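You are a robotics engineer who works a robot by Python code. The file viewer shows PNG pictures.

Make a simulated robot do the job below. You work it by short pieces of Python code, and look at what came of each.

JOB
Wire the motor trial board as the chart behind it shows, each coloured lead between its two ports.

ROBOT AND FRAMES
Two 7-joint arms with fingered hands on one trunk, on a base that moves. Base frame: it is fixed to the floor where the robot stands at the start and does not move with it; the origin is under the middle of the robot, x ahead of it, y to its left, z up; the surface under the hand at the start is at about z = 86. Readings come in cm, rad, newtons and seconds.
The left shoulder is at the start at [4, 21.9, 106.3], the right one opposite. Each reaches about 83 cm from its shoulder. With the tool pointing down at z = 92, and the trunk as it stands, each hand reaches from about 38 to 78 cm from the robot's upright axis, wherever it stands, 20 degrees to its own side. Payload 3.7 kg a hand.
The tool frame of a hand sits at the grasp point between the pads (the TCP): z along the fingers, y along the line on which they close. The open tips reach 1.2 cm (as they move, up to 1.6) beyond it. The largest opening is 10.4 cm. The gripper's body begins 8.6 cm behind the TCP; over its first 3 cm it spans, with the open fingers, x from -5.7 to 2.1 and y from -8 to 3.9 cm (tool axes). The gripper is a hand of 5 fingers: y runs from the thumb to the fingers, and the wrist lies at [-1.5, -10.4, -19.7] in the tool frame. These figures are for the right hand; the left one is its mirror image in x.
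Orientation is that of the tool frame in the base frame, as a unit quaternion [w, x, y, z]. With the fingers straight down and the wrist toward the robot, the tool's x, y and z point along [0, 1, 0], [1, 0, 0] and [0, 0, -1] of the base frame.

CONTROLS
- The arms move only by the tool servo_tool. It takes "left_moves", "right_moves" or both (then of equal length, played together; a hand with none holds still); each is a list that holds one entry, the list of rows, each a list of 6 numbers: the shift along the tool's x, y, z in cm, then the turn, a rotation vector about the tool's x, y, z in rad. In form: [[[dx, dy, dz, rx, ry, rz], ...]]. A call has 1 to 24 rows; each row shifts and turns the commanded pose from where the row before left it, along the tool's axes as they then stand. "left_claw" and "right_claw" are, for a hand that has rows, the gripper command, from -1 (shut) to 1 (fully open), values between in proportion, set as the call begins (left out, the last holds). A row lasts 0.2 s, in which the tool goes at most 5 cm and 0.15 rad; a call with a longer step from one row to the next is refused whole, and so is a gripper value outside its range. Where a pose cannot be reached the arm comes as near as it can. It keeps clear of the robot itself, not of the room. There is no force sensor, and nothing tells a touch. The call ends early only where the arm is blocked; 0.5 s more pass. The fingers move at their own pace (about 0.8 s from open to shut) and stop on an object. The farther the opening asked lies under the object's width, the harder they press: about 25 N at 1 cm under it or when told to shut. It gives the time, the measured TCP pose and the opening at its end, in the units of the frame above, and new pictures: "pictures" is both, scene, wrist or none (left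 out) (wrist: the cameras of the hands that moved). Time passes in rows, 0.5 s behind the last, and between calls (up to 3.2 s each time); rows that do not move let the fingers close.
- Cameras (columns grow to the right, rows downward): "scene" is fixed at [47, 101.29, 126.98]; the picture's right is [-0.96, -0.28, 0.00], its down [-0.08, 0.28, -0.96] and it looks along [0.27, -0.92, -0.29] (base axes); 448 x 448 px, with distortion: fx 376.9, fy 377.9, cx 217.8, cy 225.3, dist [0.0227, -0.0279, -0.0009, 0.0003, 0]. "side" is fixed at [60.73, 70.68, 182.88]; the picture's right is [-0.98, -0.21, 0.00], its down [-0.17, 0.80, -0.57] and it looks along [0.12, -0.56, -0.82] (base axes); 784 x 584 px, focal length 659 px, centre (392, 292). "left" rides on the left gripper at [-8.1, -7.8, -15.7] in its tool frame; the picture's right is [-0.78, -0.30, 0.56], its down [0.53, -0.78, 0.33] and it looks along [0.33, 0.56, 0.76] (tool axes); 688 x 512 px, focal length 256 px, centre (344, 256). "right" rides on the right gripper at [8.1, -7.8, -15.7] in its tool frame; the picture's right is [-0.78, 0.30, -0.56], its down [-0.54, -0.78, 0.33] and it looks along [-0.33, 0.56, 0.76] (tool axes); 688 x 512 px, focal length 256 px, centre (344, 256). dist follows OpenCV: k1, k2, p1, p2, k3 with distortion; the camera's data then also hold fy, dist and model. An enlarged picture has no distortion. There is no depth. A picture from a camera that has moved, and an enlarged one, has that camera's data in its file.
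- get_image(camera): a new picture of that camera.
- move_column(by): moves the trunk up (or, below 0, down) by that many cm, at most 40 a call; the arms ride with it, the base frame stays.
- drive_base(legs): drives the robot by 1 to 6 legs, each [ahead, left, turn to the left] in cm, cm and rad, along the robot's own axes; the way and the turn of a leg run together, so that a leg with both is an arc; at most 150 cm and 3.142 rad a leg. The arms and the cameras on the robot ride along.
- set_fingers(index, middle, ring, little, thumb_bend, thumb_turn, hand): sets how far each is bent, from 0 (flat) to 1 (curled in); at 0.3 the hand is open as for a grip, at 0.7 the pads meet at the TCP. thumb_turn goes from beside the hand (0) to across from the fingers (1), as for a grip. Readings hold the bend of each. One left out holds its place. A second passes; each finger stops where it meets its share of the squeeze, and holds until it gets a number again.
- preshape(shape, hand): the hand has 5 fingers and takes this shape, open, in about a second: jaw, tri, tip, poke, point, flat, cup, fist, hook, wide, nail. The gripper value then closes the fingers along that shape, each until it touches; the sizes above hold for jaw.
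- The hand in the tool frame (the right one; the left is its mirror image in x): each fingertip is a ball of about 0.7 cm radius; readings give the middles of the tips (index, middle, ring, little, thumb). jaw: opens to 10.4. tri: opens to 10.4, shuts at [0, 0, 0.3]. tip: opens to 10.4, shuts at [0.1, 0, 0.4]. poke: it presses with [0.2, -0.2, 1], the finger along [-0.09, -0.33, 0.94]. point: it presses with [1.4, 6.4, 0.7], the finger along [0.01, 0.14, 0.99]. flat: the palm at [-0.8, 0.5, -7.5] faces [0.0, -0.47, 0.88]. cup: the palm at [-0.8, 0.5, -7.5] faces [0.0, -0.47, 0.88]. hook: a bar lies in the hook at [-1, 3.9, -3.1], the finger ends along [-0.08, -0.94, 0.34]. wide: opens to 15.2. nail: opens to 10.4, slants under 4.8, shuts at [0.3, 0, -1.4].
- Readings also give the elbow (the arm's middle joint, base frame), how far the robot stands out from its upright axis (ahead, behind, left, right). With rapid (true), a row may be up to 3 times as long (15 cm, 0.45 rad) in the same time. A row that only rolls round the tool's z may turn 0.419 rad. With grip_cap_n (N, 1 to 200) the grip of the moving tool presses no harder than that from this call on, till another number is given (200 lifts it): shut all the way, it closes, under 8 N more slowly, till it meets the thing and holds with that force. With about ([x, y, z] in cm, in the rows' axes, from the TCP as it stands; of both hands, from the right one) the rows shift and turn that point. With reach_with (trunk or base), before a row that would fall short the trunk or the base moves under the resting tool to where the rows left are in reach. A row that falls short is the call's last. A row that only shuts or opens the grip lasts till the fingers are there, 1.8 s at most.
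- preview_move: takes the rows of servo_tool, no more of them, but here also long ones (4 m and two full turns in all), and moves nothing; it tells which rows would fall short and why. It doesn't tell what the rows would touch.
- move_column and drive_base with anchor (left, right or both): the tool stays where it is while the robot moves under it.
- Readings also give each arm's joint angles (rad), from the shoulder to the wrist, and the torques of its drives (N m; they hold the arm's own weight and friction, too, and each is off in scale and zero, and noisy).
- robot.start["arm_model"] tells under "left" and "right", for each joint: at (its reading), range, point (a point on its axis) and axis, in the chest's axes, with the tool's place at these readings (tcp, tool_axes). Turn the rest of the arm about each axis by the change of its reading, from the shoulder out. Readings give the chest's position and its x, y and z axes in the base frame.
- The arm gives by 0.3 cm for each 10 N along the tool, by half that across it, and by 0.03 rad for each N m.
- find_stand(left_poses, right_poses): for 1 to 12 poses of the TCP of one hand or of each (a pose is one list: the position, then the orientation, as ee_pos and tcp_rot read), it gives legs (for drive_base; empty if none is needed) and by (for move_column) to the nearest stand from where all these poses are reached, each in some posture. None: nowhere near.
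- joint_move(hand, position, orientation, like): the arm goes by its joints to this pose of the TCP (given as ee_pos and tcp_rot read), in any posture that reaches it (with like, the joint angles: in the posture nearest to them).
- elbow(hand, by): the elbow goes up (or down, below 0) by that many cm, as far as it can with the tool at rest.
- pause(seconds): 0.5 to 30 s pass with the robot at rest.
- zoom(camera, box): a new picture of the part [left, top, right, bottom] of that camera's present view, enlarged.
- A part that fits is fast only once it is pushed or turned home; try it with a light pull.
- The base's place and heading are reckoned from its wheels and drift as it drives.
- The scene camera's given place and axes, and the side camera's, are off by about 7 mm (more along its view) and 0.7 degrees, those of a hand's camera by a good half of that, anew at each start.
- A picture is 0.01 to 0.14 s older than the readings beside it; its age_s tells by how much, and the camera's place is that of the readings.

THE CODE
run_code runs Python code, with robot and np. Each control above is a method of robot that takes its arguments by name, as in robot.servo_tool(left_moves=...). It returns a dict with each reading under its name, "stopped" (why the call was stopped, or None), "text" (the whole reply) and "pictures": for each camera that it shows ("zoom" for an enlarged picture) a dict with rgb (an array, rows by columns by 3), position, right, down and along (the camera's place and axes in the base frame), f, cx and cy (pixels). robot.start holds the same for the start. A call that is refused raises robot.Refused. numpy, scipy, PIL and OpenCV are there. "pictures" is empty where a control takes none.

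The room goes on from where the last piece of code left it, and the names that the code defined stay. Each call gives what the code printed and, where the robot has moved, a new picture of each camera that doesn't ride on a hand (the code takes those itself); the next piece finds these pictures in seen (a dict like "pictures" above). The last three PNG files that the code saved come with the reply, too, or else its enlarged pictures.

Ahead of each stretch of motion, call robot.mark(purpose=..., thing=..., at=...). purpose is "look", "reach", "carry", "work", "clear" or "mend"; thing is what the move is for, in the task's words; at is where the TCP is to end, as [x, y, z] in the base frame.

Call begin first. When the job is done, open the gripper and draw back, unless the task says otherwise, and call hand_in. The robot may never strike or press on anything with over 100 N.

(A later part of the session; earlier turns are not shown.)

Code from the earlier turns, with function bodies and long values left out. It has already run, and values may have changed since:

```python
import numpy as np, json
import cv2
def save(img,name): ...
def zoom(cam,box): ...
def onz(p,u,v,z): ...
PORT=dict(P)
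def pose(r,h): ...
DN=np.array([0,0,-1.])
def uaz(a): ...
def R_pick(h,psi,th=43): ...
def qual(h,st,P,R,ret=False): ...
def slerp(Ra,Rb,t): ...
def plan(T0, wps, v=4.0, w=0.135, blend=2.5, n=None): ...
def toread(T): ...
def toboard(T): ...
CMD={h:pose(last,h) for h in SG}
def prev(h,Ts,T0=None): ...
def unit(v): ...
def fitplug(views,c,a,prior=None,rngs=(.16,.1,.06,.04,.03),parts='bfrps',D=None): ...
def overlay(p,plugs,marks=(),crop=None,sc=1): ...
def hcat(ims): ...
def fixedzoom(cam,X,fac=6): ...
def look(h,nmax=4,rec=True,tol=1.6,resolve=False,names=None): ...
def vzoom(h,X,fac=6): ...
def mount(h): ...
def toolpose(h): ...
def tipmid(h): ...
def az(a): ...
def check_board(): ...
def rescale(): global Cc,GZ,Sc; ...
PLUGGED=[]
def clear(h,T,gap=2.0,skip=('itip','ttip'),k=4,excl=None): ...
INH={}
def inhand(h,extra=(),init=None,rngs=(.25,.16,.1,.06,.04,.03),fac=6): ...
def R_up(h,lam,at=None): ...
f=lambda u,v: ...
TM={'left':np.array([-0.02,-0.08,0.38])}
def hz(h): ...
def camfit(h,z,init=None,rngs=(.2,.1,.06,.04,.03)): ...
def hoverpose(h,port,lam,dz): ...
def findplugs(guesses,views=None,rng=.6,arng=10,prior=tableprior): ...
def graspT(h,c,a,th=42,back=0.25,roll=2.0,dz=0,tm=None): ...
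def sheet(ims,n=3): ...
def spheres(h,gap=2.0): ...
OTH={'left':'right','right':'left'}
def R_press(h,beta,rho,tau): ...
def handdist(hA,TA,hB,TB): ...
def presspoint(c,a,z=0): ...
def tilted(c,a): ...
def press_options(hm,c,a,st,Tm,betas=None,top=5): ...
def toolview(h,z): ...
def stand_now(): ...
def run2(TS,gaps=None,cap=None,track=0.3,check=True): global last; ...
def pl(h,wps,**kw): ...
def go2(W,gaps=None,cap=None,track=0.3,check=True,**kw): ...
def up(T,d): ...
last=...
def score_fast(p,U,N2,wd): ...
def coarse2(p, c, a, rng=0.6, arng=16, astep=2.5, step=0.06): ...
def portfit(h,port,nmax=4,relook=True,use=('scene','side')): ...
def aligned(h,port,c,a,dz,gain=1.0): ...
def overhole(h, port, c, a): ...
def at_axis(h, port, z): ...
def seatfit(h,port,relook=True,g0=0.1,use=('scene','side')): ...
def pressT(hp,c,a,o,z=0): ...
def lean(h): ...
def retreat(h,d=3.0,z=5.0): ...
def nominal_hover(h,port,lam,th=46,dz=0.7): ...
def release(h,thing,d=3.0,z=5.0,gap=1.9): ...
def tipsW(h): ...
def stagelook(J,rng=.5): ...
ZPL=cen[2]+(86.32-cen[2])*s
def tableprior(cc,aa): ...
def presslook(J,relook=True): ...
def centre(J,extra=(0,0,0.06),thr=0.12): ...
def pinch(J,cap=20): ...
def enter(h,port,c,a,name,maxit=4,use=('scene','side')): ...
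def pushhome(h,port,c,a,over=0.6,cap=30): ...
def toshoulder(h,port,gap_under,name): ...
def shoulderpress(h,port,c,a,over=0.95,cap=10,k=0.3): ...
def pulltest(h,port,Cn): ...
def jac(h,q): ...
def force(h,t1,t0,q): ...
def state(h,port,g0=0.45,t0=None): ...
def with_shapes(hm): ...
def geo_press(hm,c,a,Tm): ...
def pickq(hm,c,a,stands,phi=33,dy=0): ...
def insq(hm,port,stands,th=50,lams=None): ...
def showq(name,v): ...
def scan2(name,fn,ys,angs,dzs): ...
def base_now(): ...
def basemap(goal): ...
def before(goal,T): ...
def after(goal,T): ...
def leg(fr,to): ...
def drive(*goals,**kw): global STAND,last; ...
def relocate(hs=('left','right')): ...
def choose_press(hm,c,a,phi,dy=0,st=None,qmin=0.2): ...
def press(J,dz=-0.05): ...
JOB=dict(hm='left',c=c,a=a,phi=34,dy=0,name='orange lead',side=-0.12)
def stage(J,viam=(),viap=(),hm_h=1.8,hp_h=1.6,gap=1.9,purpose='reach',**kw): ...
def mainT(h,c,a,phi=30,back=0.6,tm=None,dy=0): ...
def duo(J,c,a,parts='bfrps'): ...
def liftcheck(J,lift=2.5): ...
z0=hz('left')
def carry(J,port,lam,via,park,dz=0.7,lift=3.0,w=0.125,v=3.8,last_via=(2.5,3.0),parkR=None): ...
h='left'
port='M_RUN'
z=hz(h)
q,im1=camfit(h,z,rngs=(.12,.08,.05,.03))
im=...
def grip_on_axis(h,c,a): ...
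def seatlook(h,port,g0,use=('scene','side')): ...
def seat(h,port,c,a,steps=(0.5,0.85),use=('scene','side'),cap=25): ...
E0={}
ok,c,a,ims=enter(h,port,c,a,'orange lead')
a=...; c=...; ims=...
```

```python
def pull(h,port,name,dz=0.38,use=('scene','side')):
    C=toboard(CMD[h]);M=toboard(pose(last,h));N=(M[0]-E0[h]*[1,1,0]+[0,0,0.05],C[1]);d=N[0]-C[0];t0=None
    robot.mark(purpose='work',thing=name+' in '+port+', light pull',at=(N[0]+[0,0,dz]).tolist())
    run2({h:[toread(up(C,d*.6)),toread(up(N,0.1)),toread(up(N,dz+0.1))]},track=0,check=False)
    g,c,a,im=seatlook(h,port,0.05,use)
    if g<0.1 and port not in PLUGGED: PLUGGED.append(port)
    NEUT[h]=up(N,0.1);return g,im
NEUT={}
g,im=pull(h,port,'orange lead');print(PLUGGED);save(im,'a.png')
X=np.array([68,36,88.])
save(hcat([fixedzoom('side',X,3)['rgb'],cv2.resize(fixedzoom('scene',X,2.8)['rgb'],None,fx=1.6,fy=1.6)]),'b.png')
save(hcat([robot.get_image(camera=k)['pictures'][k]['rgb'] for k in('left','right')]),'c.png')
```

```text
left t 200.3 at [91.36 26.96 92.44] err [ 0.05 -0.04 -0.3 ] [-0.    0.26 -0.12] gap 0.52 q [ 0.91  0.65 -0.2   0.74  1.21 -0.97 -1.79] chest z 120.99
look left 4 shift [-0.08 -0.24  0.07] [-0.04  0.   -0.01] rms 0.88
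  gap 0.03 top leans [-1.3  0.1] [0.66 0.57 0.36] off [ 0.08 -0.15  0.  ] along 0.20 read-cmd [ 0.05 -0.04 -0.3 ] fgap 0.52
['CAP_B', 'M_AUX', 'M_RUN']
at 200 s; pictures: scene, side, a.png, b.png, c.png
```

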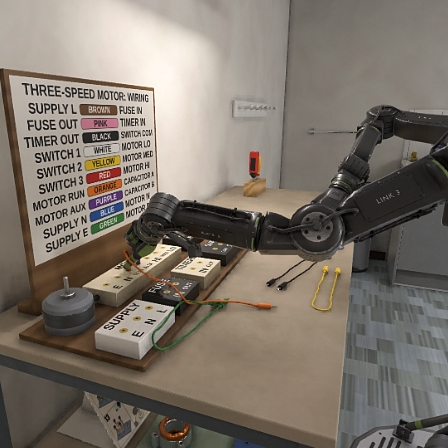

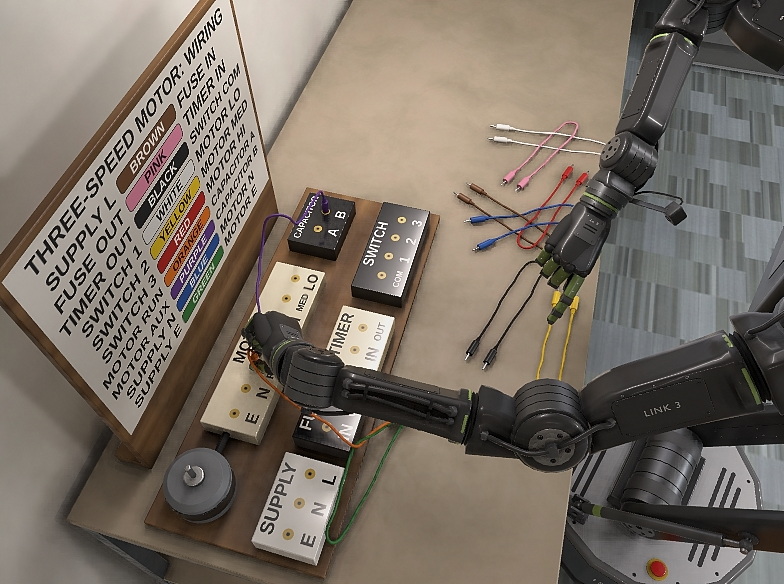

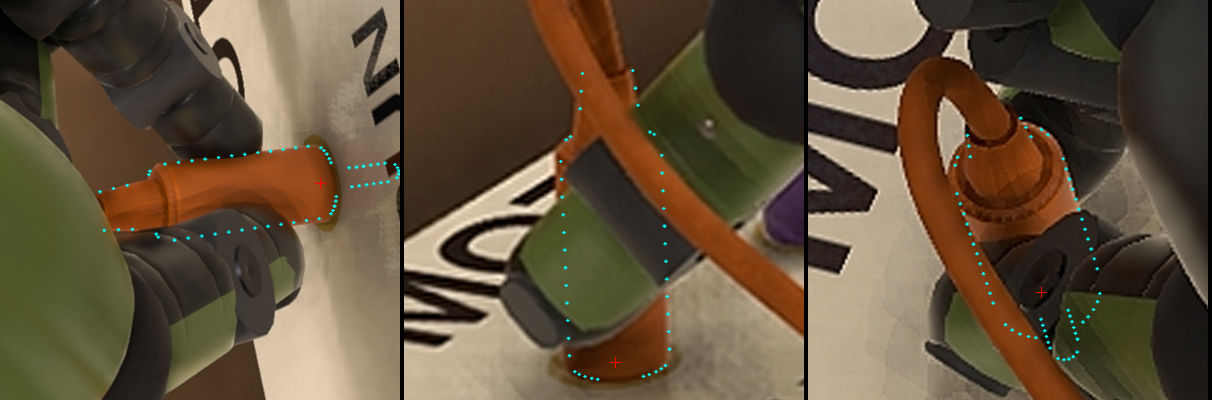

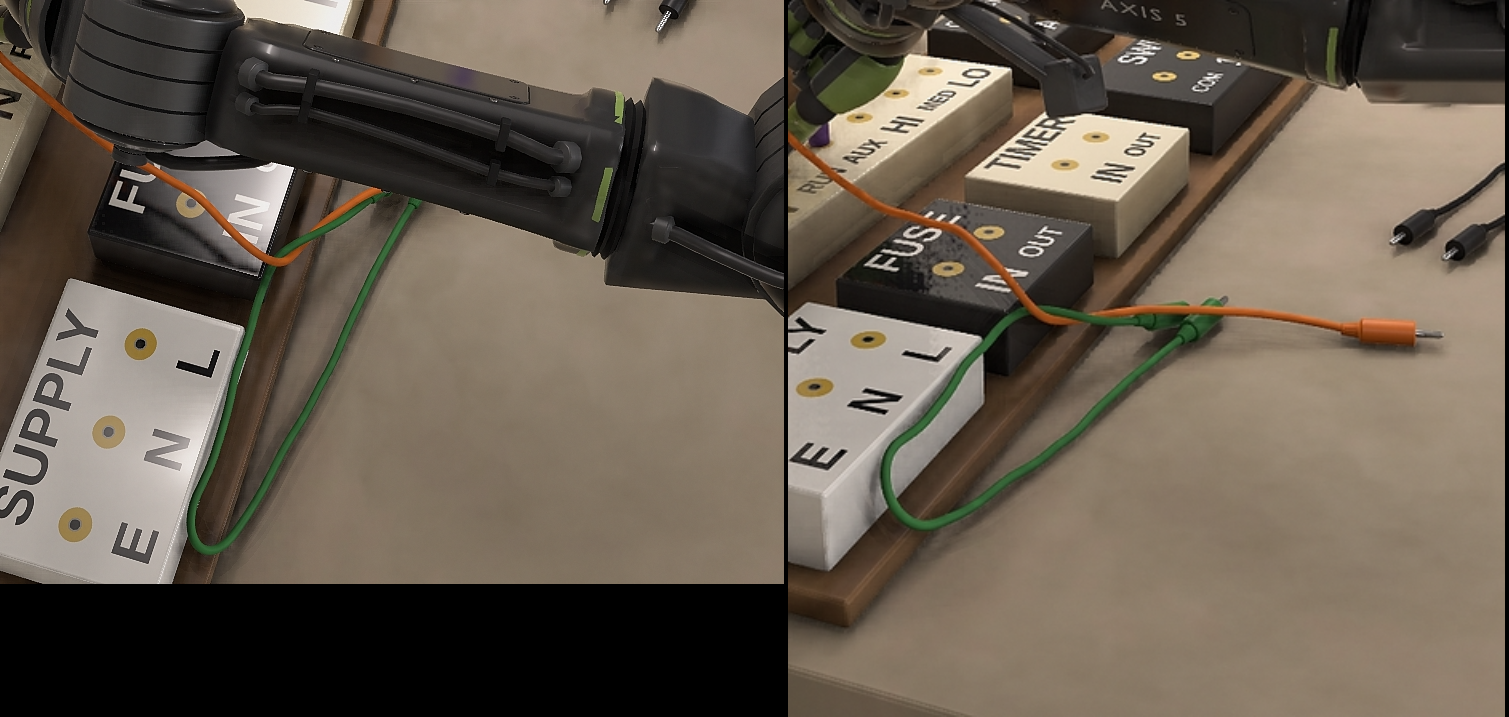

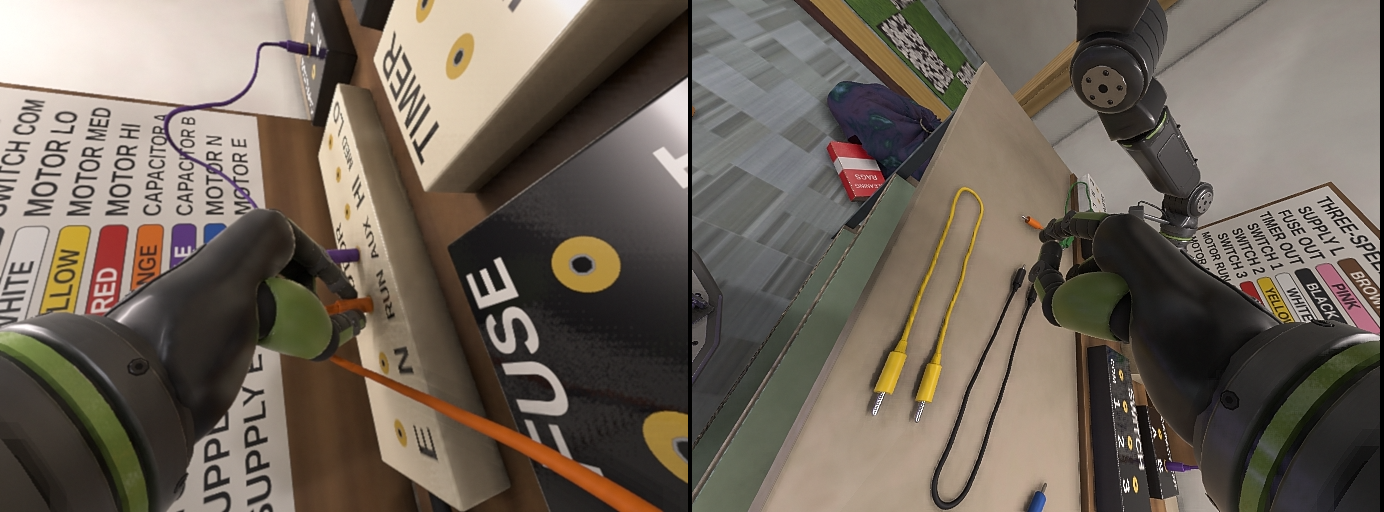

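```python
zs=fixedzoom('scene',np.array([69,33,88.]),6);zd=fixedzoom('side',np.array([70,33,88.]),6)
save(hcat([cv2.resize(zs['rgb'],None,fx=2,fy=2,interpolation=cv2.INTER_CUBIC),zd['rgb']]),'a.png')
zr=zoom('right',[300,150,440,255]);save(zr['rgb'],'b.png')
```

```text
at 200 s; pictures: a.png, b.png
```

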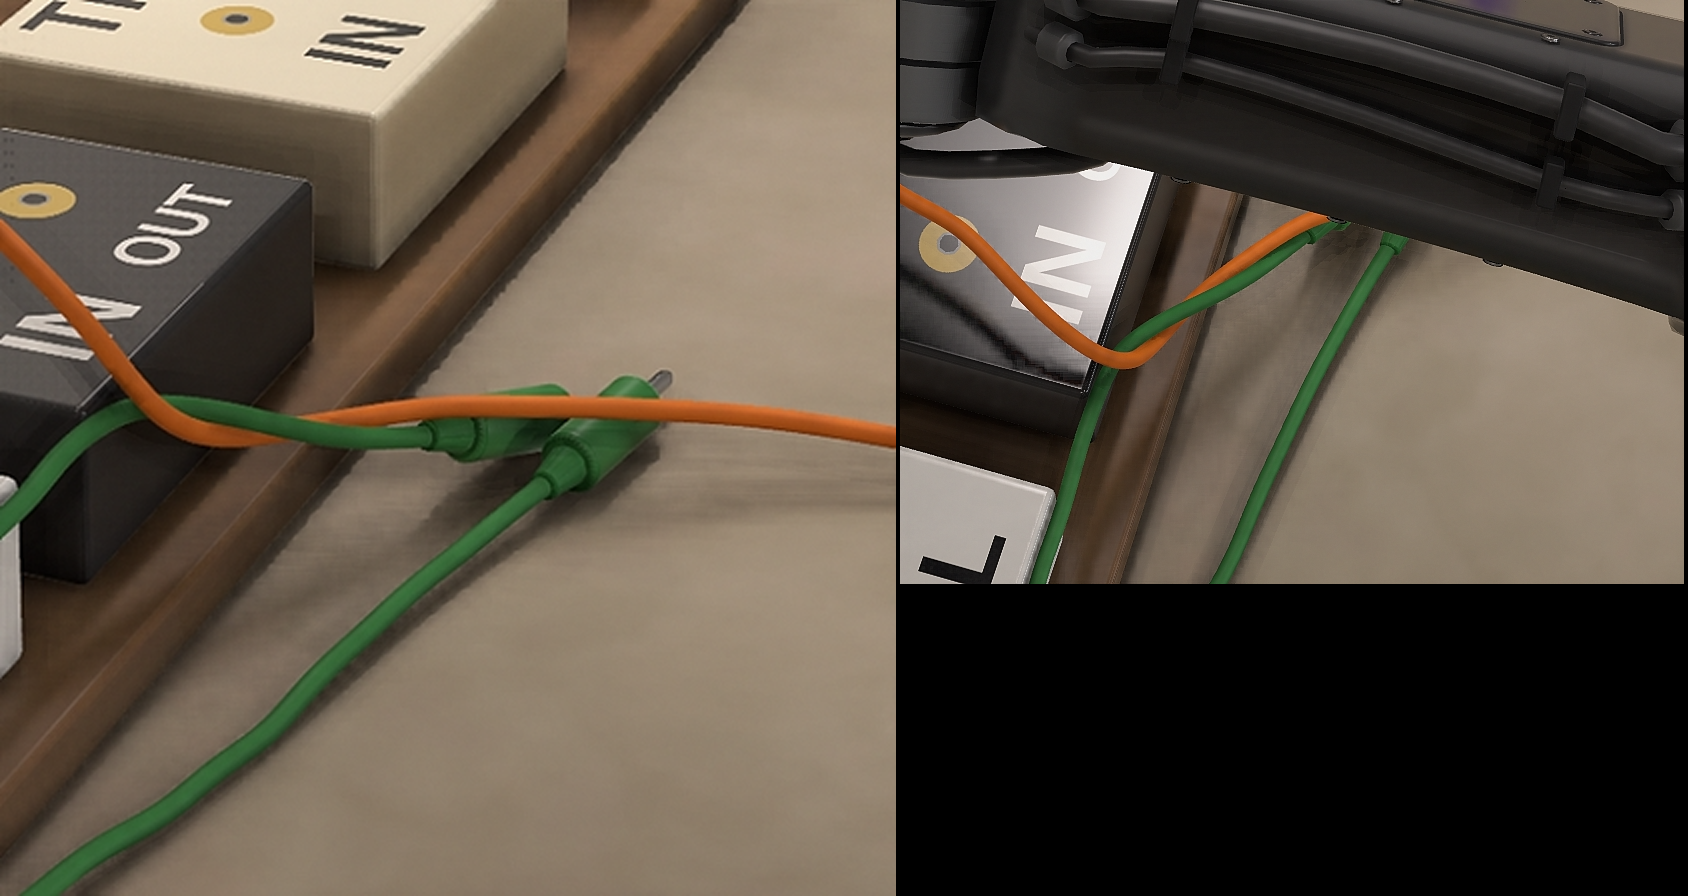

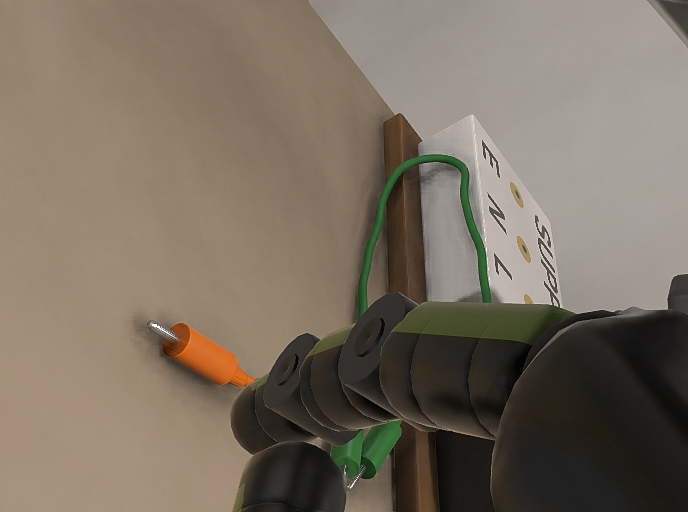

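```python
z=fixedzoom('scene',np.array([68,36,88.]),2.8);p1=onz(z,(1388-788)/1.6,333/1.6,86.4);p2=onz(z,(1440-788)/1.6,335/1.6,86.4);print(p1,az(p2-p1))
look('right',2,rec=False);zr=vzoom('right',p1,6);zs=fixedzoom('scene',p1)
c,a=coarse2(zs,p1,unit(p2-p1),.5,10);c,a,inl=fitplug([zs,zr],c,a,prior=lambda x,y:[(x[2]-ZPL-.03)/0.05,y[2]/0.04]);print(c,az(a),a,inl)
save(hcat([overlay(zs,[(c,a)]),overlay(zr,[(c,a)])]),'a.png')
O2=(c,a)
A=range(-40,21,5)
for dy in(0,8): scan2('orange2',lambda S:pickq('left',c,a,S,dy=dy),[6.5,0],A,[0,8,15])
```

```text
[58.54 27.02 86.4 ] -166.91068048070167
look right 4 shift [-0.05 -0.09 -0.05] [-0.06  0.05 -0.01] rms 0.47
[58.63 26.77 86.35] -169.21896550149415 [-0.98 -0.19 -0.  ] [0.9  0.92]
orange2  angs [-40, -35, -30, -25, -20, -15, -10, -5, 0, 5, 10, 15, 20]
   dz=0   y=6 ..012344431.. | y=0 ....012331...
   dz=8   y=6 ..01234442... | y=0 ....01232....
   dz=15  y=6 ..0123442.... | y=0 ....0122.....
orange2  angs [-40, -35, -30, -25, -20, -15, -10, -5, 0, 5, 10, 15, 20]
   dz=0   y=6 ..0123444530. | y=0 ....012343...
   dz=8   y=6 ..012344442.. | y=0 ....012341...
   dz=15  y=6 ..01234442... | y=0 ....01231....
at 200 s; pictures: a.png
```

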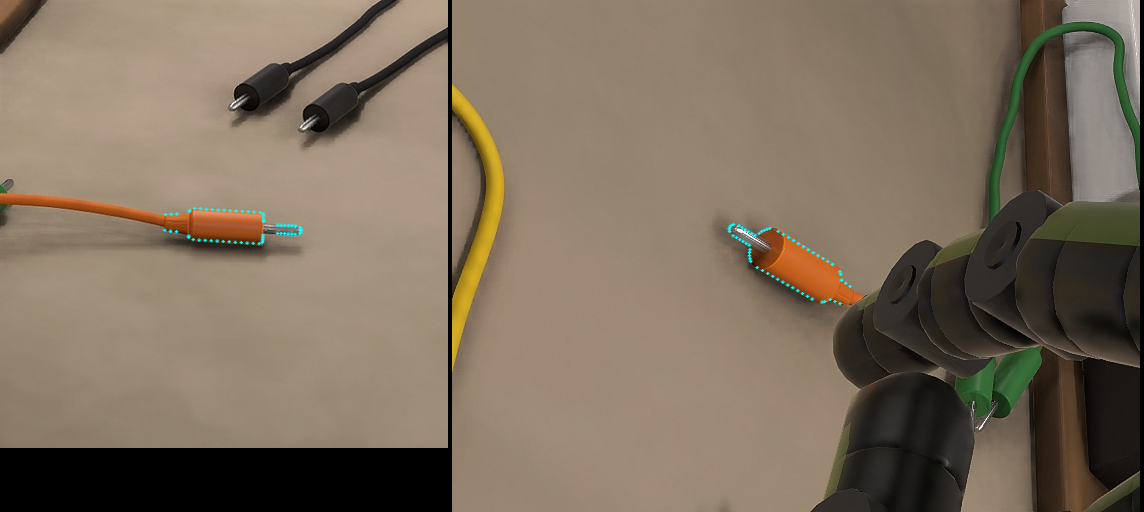

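```python
def leave(h,thing,W2,d=3.5,z=5.5,gap=1.7,other=None,v=4):
    N=NEUT[h];l=lean(h);W=[up(N,l*d+[0,0,.7]),up(N,l*(d+3)+[0,0,z])]+list(W2)
    robot.mark(purpose='clear',thing=thing,at=W[-1][0].tolist())
    TS={h:[toread(N)]+plan(toread(N),[toread(w) for w in W],v=v,blend=1.2)}
    if other is not None: TS[OTH[h]]=pl(OTH[h],other,n=max(len(TS[h]),len(pl(OTH[h],other))))
    return run2(TS,gaps={h:gap},cap=20)
def refind(c,a,cams=('side','scene'),hands=(),rng=.8,arng=16):
    vs=[]
    for h_ in hands: look(h_,3,rec=False);vs.append(vzoom(h_,c,6))
    vs+=[fixedzoom(k,c) for k in cams]
    cc,aa=coarse2(vs[0],c,a,rng,arng);o=vs[0]['position'];d=unit(cc-o);cc=o+d*(c[2]-o[2])/d[2];aa=unit(aa-d*(aa[2]-a[2])/d[2])
    cc,aa,inl=fitplug(vs,cc,aa,prior=lambda x,y:[(x[2]-ZPL-.02)/0.05,y[2]/0.03]);print('plug',cc,'%.1f'%az(aa),aa[2].round(2),inl)
    return cc,aa,hcat([overlay(p,[(cc,aa)],crop=(cc,220)) for p in vs])
c,a=O2;JOB=dict(hm='left',c=c,a=a,phi=29,dy=4,name='orange lead, second plug')
JOB['po']=choose_press('left',c,a,29,dy=4)
Tm=mainT('left',c,a,29,dy=4);print(clear('left',Tm,1.9))
Pm=up(Tm,[8,2,12]);Pm=(Pm[0],slerp(toboard(CMD['left'])[1],Tm[1],0.85))
if leave('left','orange lead',[Pm]):
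    c,a,im=refind(c,a,cams=('scene',),hands=('right','left'));save(im,'a.png')
save(robot.get_image(camera='left')['pictures']['left']['rgb'],'b.png')
```

```text
main q 0.83 [(np.float64(0.8), (75, -12, -30), np.float64(0.24), np.float64(0.6)), (np.float64(0.79), (60, -12, -15), np.float64(0.21), np.float64(0.62)), (np.float64(0.79), (60, -12, -30), np.float64(0.19), np.float64(0.65)), (np.float64(0.76), (75, -12, -15), np.float64(0.2), np.float64(0.55))]
[(1.55, 'iDIP', 'table'), (1.83, 'tIP', 'table'), (2.06, 'lPIP', 'table'), (2.4, 'mDIP', 'table')]
left t 203.2 at [66.79 28.94 99.4 ] err [-0.06 -0.06  0.15] [-0.11  0.08  0.01] gap 1.81 q [ 0.72  0.96 -0.19  1.22  1.64 -1.82 -0.81] chest z 120.98
look right 5 shift [-0.06 -0.18 -0.01] [-0.11  0.09 -0.04] rms 0.69
look left 7 shift [ 0.14 -0.14  0.09] [ 0.17 -0.21  0.14] rms 1.21
plug [58.6  26.8  86.35] -169.3 -0.0 [0.87 0.69 1.  ]
at 203 s; pictures: scene, side, a.png, b.png
```

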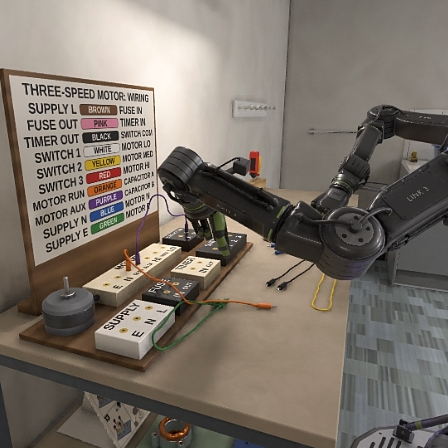

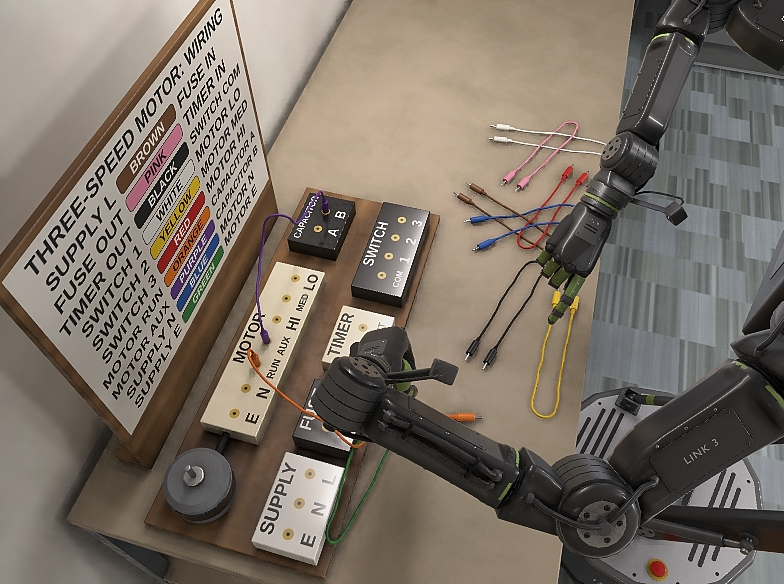

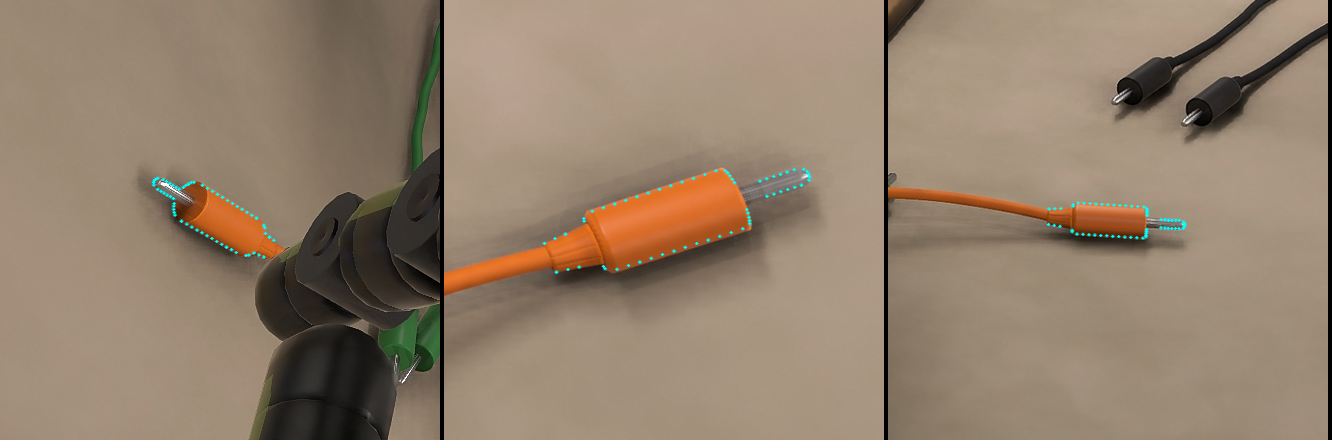

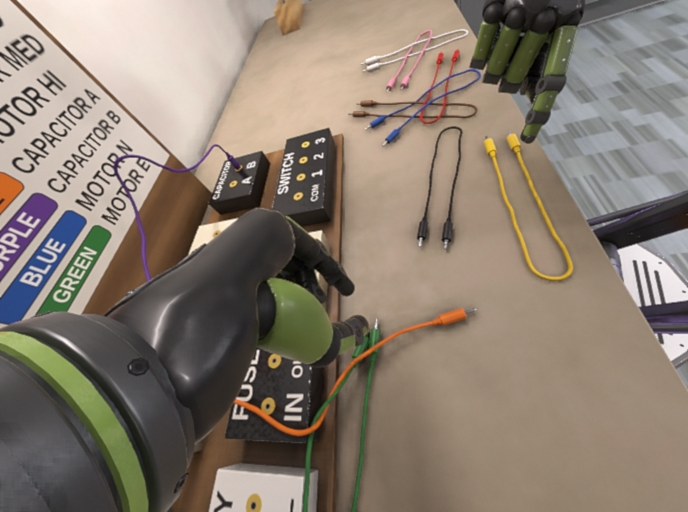

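```python
MZ=-0.19
def mainT(h,c,a,phi=30,back=0.85,tm=None,dy=0):
    c2,a2=tilted(c,a);R=R_pick(h,az(a)+dy,phi);return c2-back*a2+[0,0,MZ]-R@(TM[h] if tm is None else tm),R
def stagepress(J,**kw):
    if not stage(J,**kw): return False
    im=cv2.imread('a.png')[...,::-1];hm=J['hm'];cm,am,im_=J['fit'][hm];cp,ap,ip=J['fit'][OTH[hm]]
    if np.linalg.norm(cm-J['c'])>0.45 or am@J['a']<0.99 or im_[0]<0.4: print('look first');return False
    press(J);save(sheet([im,cv2.imread('a.png')[...,::-1]],1),'a.png');return True
JOB.update(c=c,a=a)
stagepress(JOB,gap=1.8)
```

```text
left t 204.8 at [59.22 27.08 89.02] err [0.15 0.06 0.03] [ 0.02 -0.26 -0.03] gap 1.85 q [ 0.34  0.98 -0.19  1.37  1.78 -1.62 -0.79] chest z 121.01
right t 204.8 at [56.22 20.17 88.2 ] err [-0.06  0.05  0.02] [-0.02  0.04  0.11] gap 9.6 q [ 1.21 -0.18 -1.77  1.41 -2.54  0.54 -3.01] chest z 121.01
look right 0 shift [0. 0. 0.] [0. 0. 0.] rms 0.00
look left 10 shift [-0.03 -0.13 -0.01] [ 0.05 -0.03 -0.09] rms 0.42
left [58.62 26.78 86.35] -168.7 [0.56]
right [58.58 27.02 86.36] -169.2 [0.46]
left t 206.0 at [58.99 27.11 87.26] err [ 0.01  0.01 -0.02] [-0.25 -0.03  0.02] gap 1.87 q [ 0.32  0.96 -0.19  1.33  1.77 -1.61 -0.82] chest z 121.03
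right t 206.0 at [56.34 20.25 86.52] err [-0.17  0.11  0.01] [0.32 0.01 0.08] gap 0.01 q [ 1.18 -0.18 -1.79  1.36 -2.56  0.5  -3.01] chest z 121.03
look right 0 shift [0. 0. 0.] [0. 0. 0.] rms 0.00
look left 9 shift [ 0.01 -0.18  0.08] [ 0.03  0.05 -0.05] rms 0.61
plug [58.59 26.89 86.72] az -172.1 [0.64] | axis - tips [-0.04  0.08  0.11] along 0.49 yaw -7.1 presser [-0.   -0.21  0.88]
at 206 s; pictures: scene, side, a.png
```

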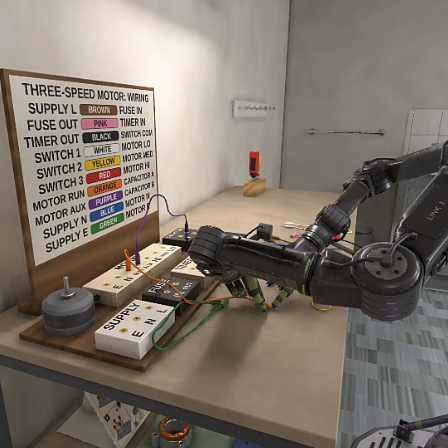

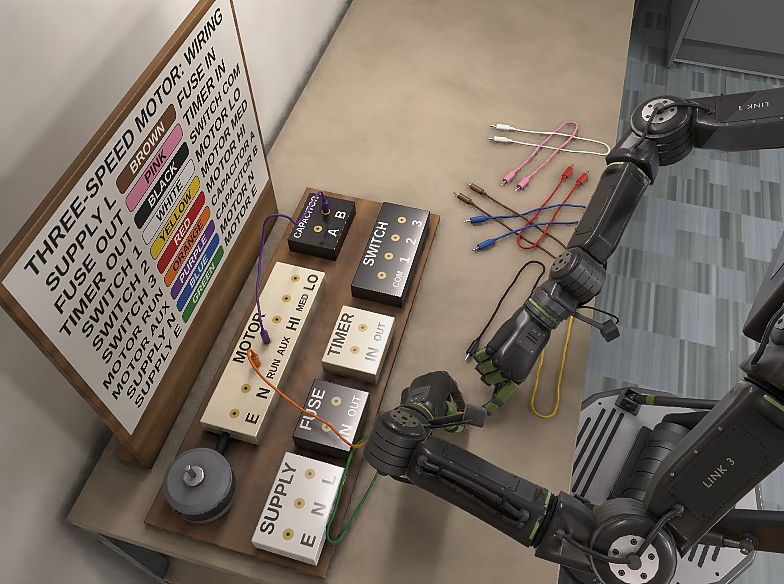

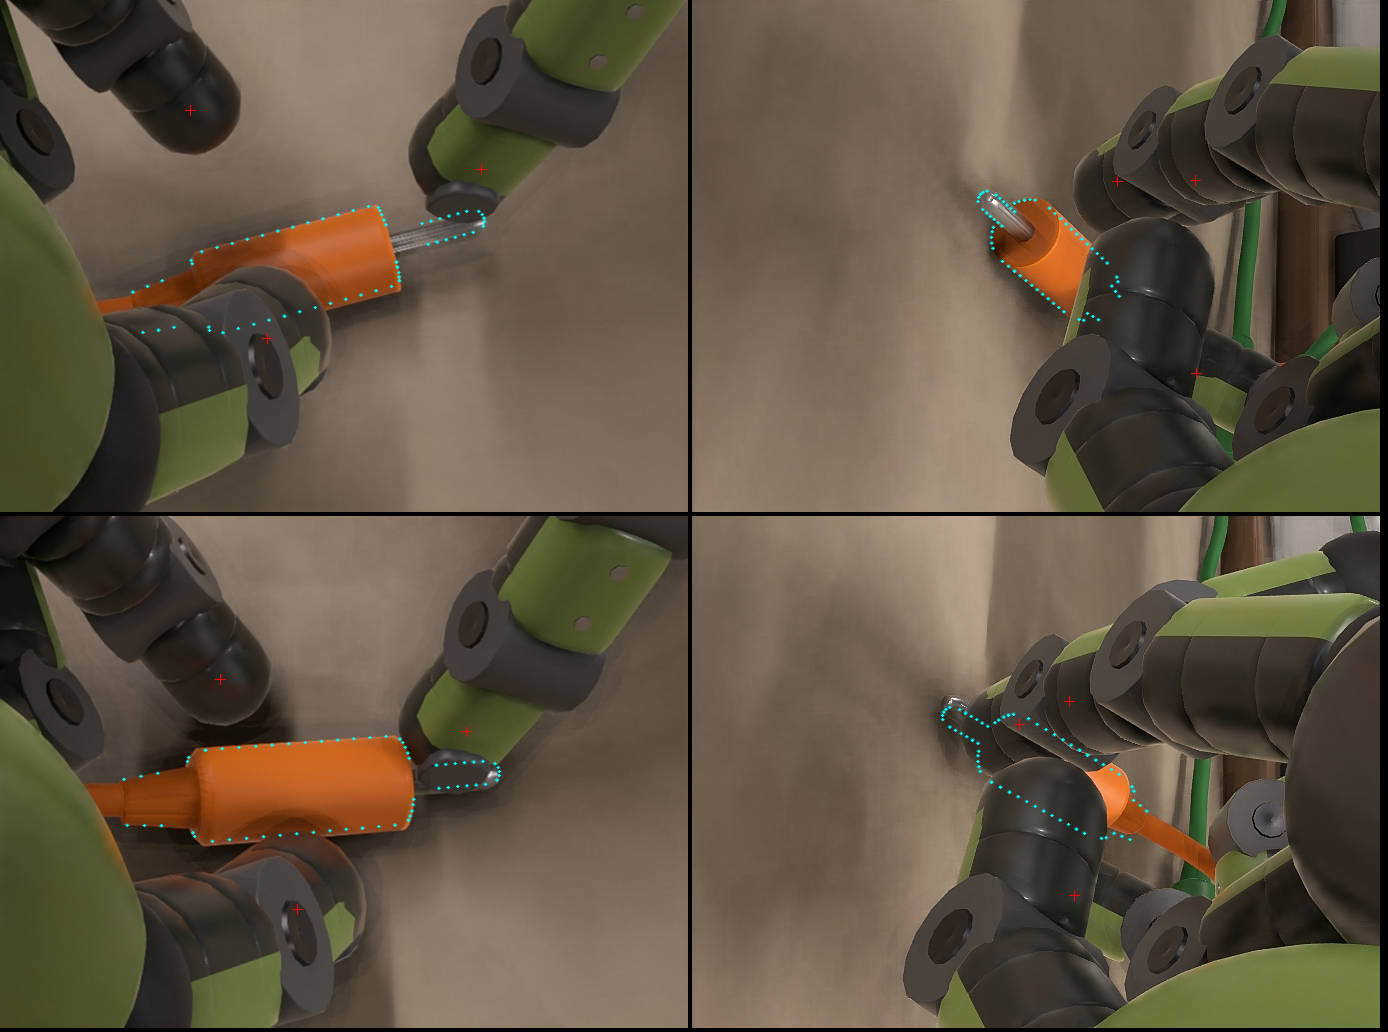

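```python
c,a=JOB['tilt'];zs=fixedzoom('scene',c);im0=overlay(zs,[(c,a)],tipsW('left')[::4],crop=(c,256),sc=2)
pinch(JOB);zs=fixedzoom('scene',c);im1=overlay(zs,[(c,a)],tipsW('left')[::4],crop=(c,256),sc=2)
ok,im=liftcheck(JOB);save(hcat([im0,im1,im]),'a.png')
```

```text
left t 207.1 at [59.   27.2  87.27] err [ 0.02  0.1  -0.01] [-0.16  0.1  -0.01] gap 0.42 q [ 0.32  0.96 -0.19  1.33  1.77 -1.61 -0.82] chest z 121.02
tips [-0.1   0.79  0.47] [-0.09 -1.47  0.31] apart 2.27
left t 208.3 at [58.92 27.11 89.59] err [-0.06  0.01 -0.19] [-0.16  0.1  -0.01] gap 0.41 q [ 0.33  0.99 -0.17  1.38  1.79 -1.63 -0.76] chest z 121.06
right t 208.3 at [56.26 18.51 90.42] err [0.02 0.12 0.11] [0.21 0.02 0.05] gap 9.58 q [ 1.28 -0.13 -1.76  1.48 -2.49  0.56 -3.  ] chest z 121.06
tips [-0.11  0.93  0.43] [-0.07 -1.25  0.3 ] apart 2.18
t 208.3 c [-0.57 -0.25  0.34] a [-0.63 -0.04  0.78] theta 51.0 off-line 0.39 along 0.28 [0.61] tip px [539.31 176.36] gap 0.41
at 209 s; pictures: scene, side, a.png
```

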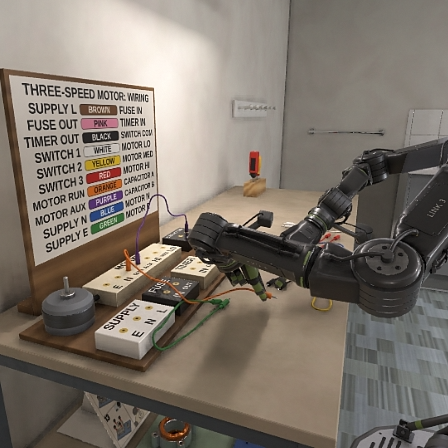

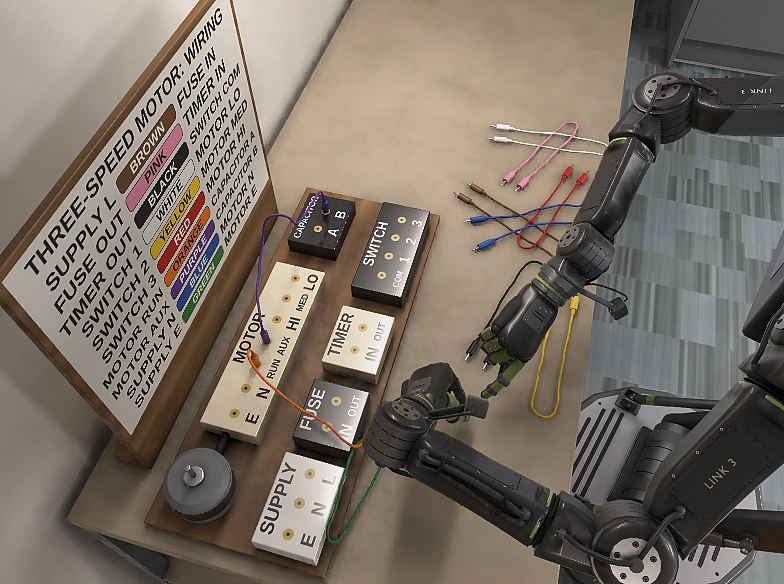

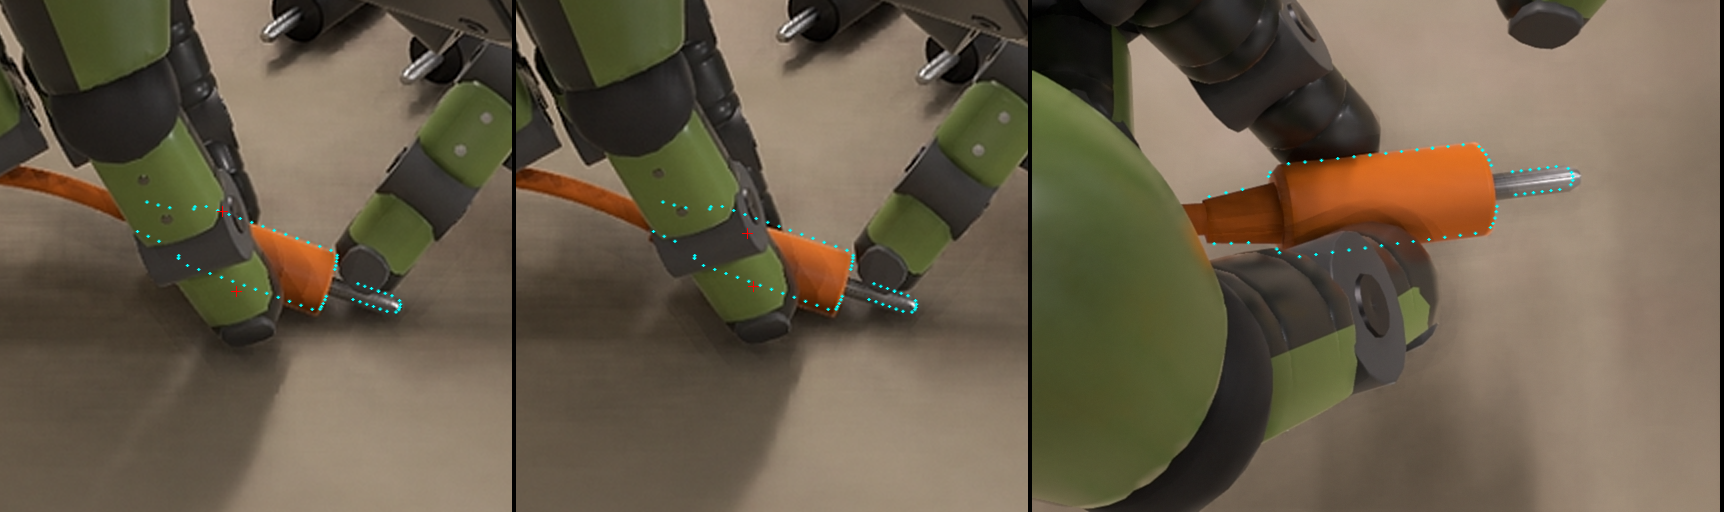

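```python
def pathcheck(TS):
    n=max(len(v) for v in TS.values());P={h_:[toboard(t) for t in (list(TS[h_])+[TS[h_][-1]]*n)[:n]] if h_ in TS else [toboard(CMD[h_])]*n for h_ in('left','right')}
    d=np.array([handdist('left',A_,'right',B_) for A_,B_ in zip(P['left'],P['right'])]);e={h_:min((clear(h_,t,1.5,k=1)[0],i) for i,t in enumerate(P[h_])) for h_ in TS}
    print('  hands apart min',d.min(0).round(1),'at',d.argmin(0),'room',e);return d.min(0),e
def carry(J,port,lam,via,park,dz=0.7,lift=3.0,w=0.125,v=3.8,last_via=(2.5,3.0),parkR=None,dry=False):
    hm=J['hm'];hp=OTH[hm];ct,at=INH[hm];at2=unit(at*[1,0.6,1]);tm=tipmid(hm);INH[hm]=(tm+((ct-tm)@at)*at2,at2)
    H=hoverpose(hm,port,lam,dz);C=toboard(CMD[hm]);print('clear at seat',clear(hm,up(H,-dz-1.4),1.1,k=3),'q %.2f'%qual(hm,stand_now(),*up(H,-3)))
    W=([(C[0]+[0,0,lift],slerp(C[1],H[1],0.06))] if lift else [])+[(np.array(p,float),slerp(C[1],H[1],f)) for p,f in via]+[up(H,uaz(lam)*last_via[0]+[0,0,last_via[1]]),H]
    TS={hm:pl(hm,W,w=w,v=v)}
    if park is not None:
        Cp=toboard(CMD[hp]);TS[hp]=pl(hp,[(Cp[0]+park,Cp[1] if parkR is None else parkR)],v=3.8)
    print('rows',len(TS[hm]));d,e=pathcheck(TS)
    t=prev(hm,(TS[hm] if len(TS[hm])<22 else TS[hm][::-2][::-1])+[toread(up(H,-1.5)),toread(up(H,-3.6))])
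    if not t.startswith('every'): print('PREVIEW',t);return False
    if dry or d[0]<1.5 or d[1]<0.7: print('not run');return False
    robot.mark(purpose='carry',thing=J['name']+' to '+port,at=H[0].tolist())
    ok=run2(TS)
    if ok:
        f=np.array(last[hm+'_fingertips']);ap=np.linalg.norm(f[0]-f[4]);print('tips',f[0],f[4],'apart %.2f'%ap);ok=ap>1.6
    return ok
h='left';port='CAP_A'
look(h,3,rec=False);T=toolpose(h);inhand(h,extra=[fixedzoom('scene',T[0])],rngs=(.12,.08,.05,.03))
if carry(JOB,port,190,via=[((62,17,95),0.3),((72,5,99),0.7)],park=[-9,-30,9],lift=2.5):
    c,a,im=portfit(h,port);save(im,'a.png')
```

```text
look left 10 shift [ 0.14 -0.22 -0.02] [ 0.07 -0.06  0.01] rms 0.70
in hand c [-0.44 -0.16  0.55] a [-0.68 -0.09  0.72] theta 46.7 off-line 0.13 along 0.37 [0.67 0.57]
clear at seat [(0.52, 'iDIP', 'plug CAP_B'), (0.7, 'iDIP', 'plug CAP_B'), (0.93, 'mPIP', 'plug CAP_B')] q 0.33
rows 15
  hands apart min [9.1 3. ] at [0 0] room {'left': ((0.74, 'iDIP', 'plug CAP_B'), 14), 'right': ((5.57, 'tIP', 'table'), 0)}
left t 213.3 at [89.71 -1.87 94.43] err [ 0.02 -0.1  -0.21] [ 0.21 -0.02  0.05] gap 0.48 q [ 1.07  0.29 -0.68  0.8   0.82 -0.69 -1.08] chest z 121.0
right t 213.3 at [ 47.36 -11.82  99.36] err [-0.03 -0.17  0.03] [0.21 0.02 0.05] gap 9.58 q [ 2.03  0.71 -2.35  2.17 -2.34  0.04 -2.96] chest z 121.0
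tips [-0.19  0.82  0.41] [-0.07 -1.25  0.3 ] apart 2.08
look left 3 shift [-0.03 -0.32  0.02] [ 0.07  0.03 -0.15] rms 1.22
in hand [-0.43 -0.09  0.66] [-0.76 -0.03  0.65] off [0.02 0.14 0.03] along 0.42 [0.74 0.77 0.44] 
 tip-port [-0.28 -0.43  0.35] axis [-0.11 -0.04 -0.99]
at 213 s; pictures: scene, side, a.png
```

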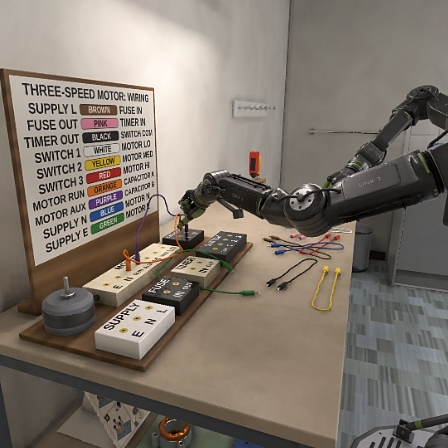

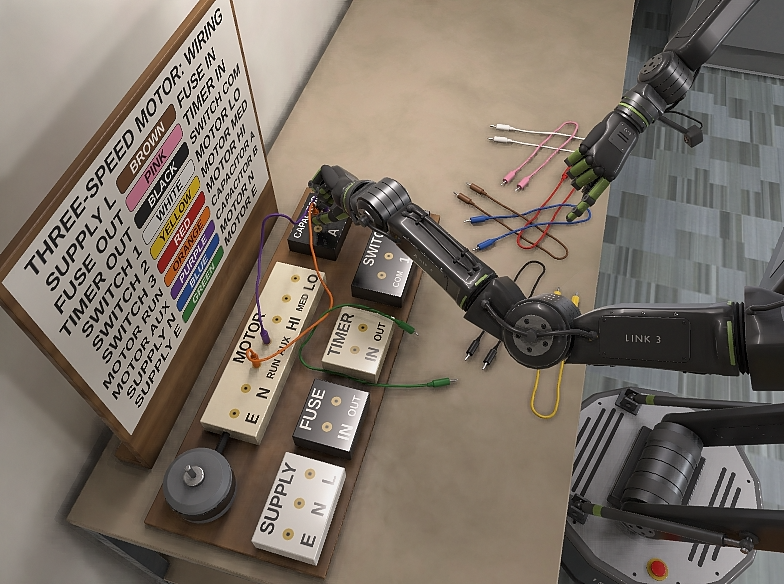

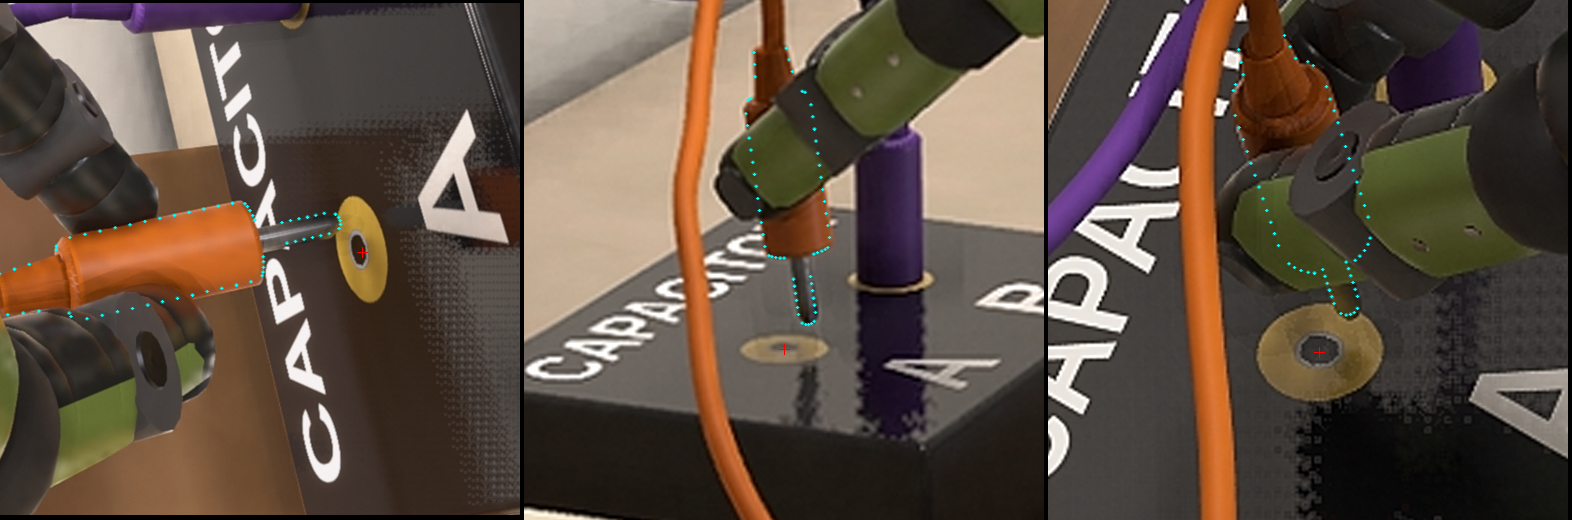

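```python
def plugin(h,port,c,a,name,use=('scene','side')):
    ok,c,a,ims=enter(h,port,c,a,name,use=use);gap=9
    if ok:
        gap,c,a,im2=seat(h,port,c,a,use=use);ims+=im2
        if gap<0.07:
            gap,im=pull(h,port,name,use=use);ims.append(im)
    if ims: save(sheet(ims[-3:],1),'a.png')
    print('entered',ok,'gap %.2f'%gap,PLUGGED);return gap<0.1,c,a
ok,c,a=plugin(h,port,c,a,'orange lead')
```

```text
left t 214.2 at [89.62 -1.48 94.22] err [-0.02  0.03 -0.25] [ 0.03 -0.01  0.21] gap 0.48 q [ 1.02  0.32 -0.7   0.89  0.69 -0.64 -1.01] chest z 121.0
look left 2 shift [-0.17 -0.21  0.02] [ 0.12  0.05 -0.07] rms 1.12
in hand [-0.44 -0.11  0.62] [-0.76 -0.04  0.64] off [0.   0.12 0.01] along 0.40 [0.74 0.79 0.46] 
 tip-port [-0.08  0.13  0.2 ] axis [-0.02  0.   -1.  ]
left t 214.7 at [89.73 -1.65 94.24] err [ 0.01 -0.02 -0.22] [-0.    0.24 -0.05] gap 0.48 q [ 1.02  0.31 -0.7   0.88  0.7  -0.64 -1.02] chest z 121.0
look left 2 shift [-0.1  -0.28 -0.03] [ 0.12 -0.02 -0.08] rms 1.21
in hand [-0.41 -0.11  0.62] [-0.76 -0.05  0.65] off [-0.04  0.16 -0.03] along 0.43 [0.72 0.79 0.48] 
 tip-port [0.01 0.04 0.23] axis [-0.01  0.02 -1.  ]
left t 215.6 at [89.85 -1.76 93.72] err [ 0.13 -0.1  -0.09] [-0.13 -0.03  0.01] gap 0.48 q [ 1.02  0.3  -0.7   0.86  0.7  -0.62 -1.02] chest z 121.0
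look left 2 shift [ 0.01 -0.29  0.  ] [ 0.08 -0.01  0.01] rms 1.15
in hand [-0.39 -0.11  0.63] [-0.76 -0.07  0.64] off [-0.03  0.17 -0.01] along 0.41 [0.75 0.79 0.49] 
 tip-port [ 0.03 -0.05 -0.28] axis [-0.02  0.04 -1.  ]
left t 216.7 at [89.54 -1.6  92.75] err [-0.08 -0.11  0.56] [-0.34 -0.56  0.03] gap 0.47 q [ 1.    0.3  -0.7   0.85  0.71 -0.58 -1.04] chest z 120.97
look left 1 shift [-0.03 -0.13  0.  ] [-0.02  0.    0.12] rms 0.63
  gap 0.58 top leans [-0.5 -3.7] [0.64 0.7  0.41] off [ 0.02 -0.14 -0.01] along 0.15 read-cmd [-0.08 -0.11  0.56] fgap 0.47
  force [ 1.56 -0.58  9.12]
left t 217.7 at [89.61 -1.45 92.27] err [-0.04 -0.2   0.93] [-0.53 -0.79 -0.07] gap 0.39 q [ 1.    0.3  -0.7   0.84  0.72 -0.56 -1.06] chest z 121.01
look left 1 shift [-0.09 -0.24 -0.04] [-0.04 -0.02  0.23] rms 1.26
  gap 0.05 top leans [-0.7 -2.4] [0.59 0.68 0.39] off [-0.   -0.15 -0.01] along 0.10 read-cmd [-0.05 -0.2   0.93] fgap 0.39
  force [11.46 -5.99  9.61]
left t 218.6 at [89.54 -1.5  92.44] err [ 0.06 -0.15 -0.36] [-0.18  0.01  0.11] gap 0.35 q [ 1.    0.31 -0.7   0.87  0.7  -0.6  -1.03] chest z 121.13
look left 1 shift [-0.09 -0.16 -0.04] [-0.04 -0.03  0.18] rms 0.92
  gap 0.00 top leans [-2.6  0.4] [0.61 0.7  0.48] off [-0.07 -0.12 -0.  ] along 0.18 read-cmd [ 0.06 -0.15 -0.36] fgap 0.35
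entered True gap 0.00 ['CAP_B', 'M_AUX', 'M_RUN', 'CAP_A']
at 219 s; pictures: scene, side, a.png
```

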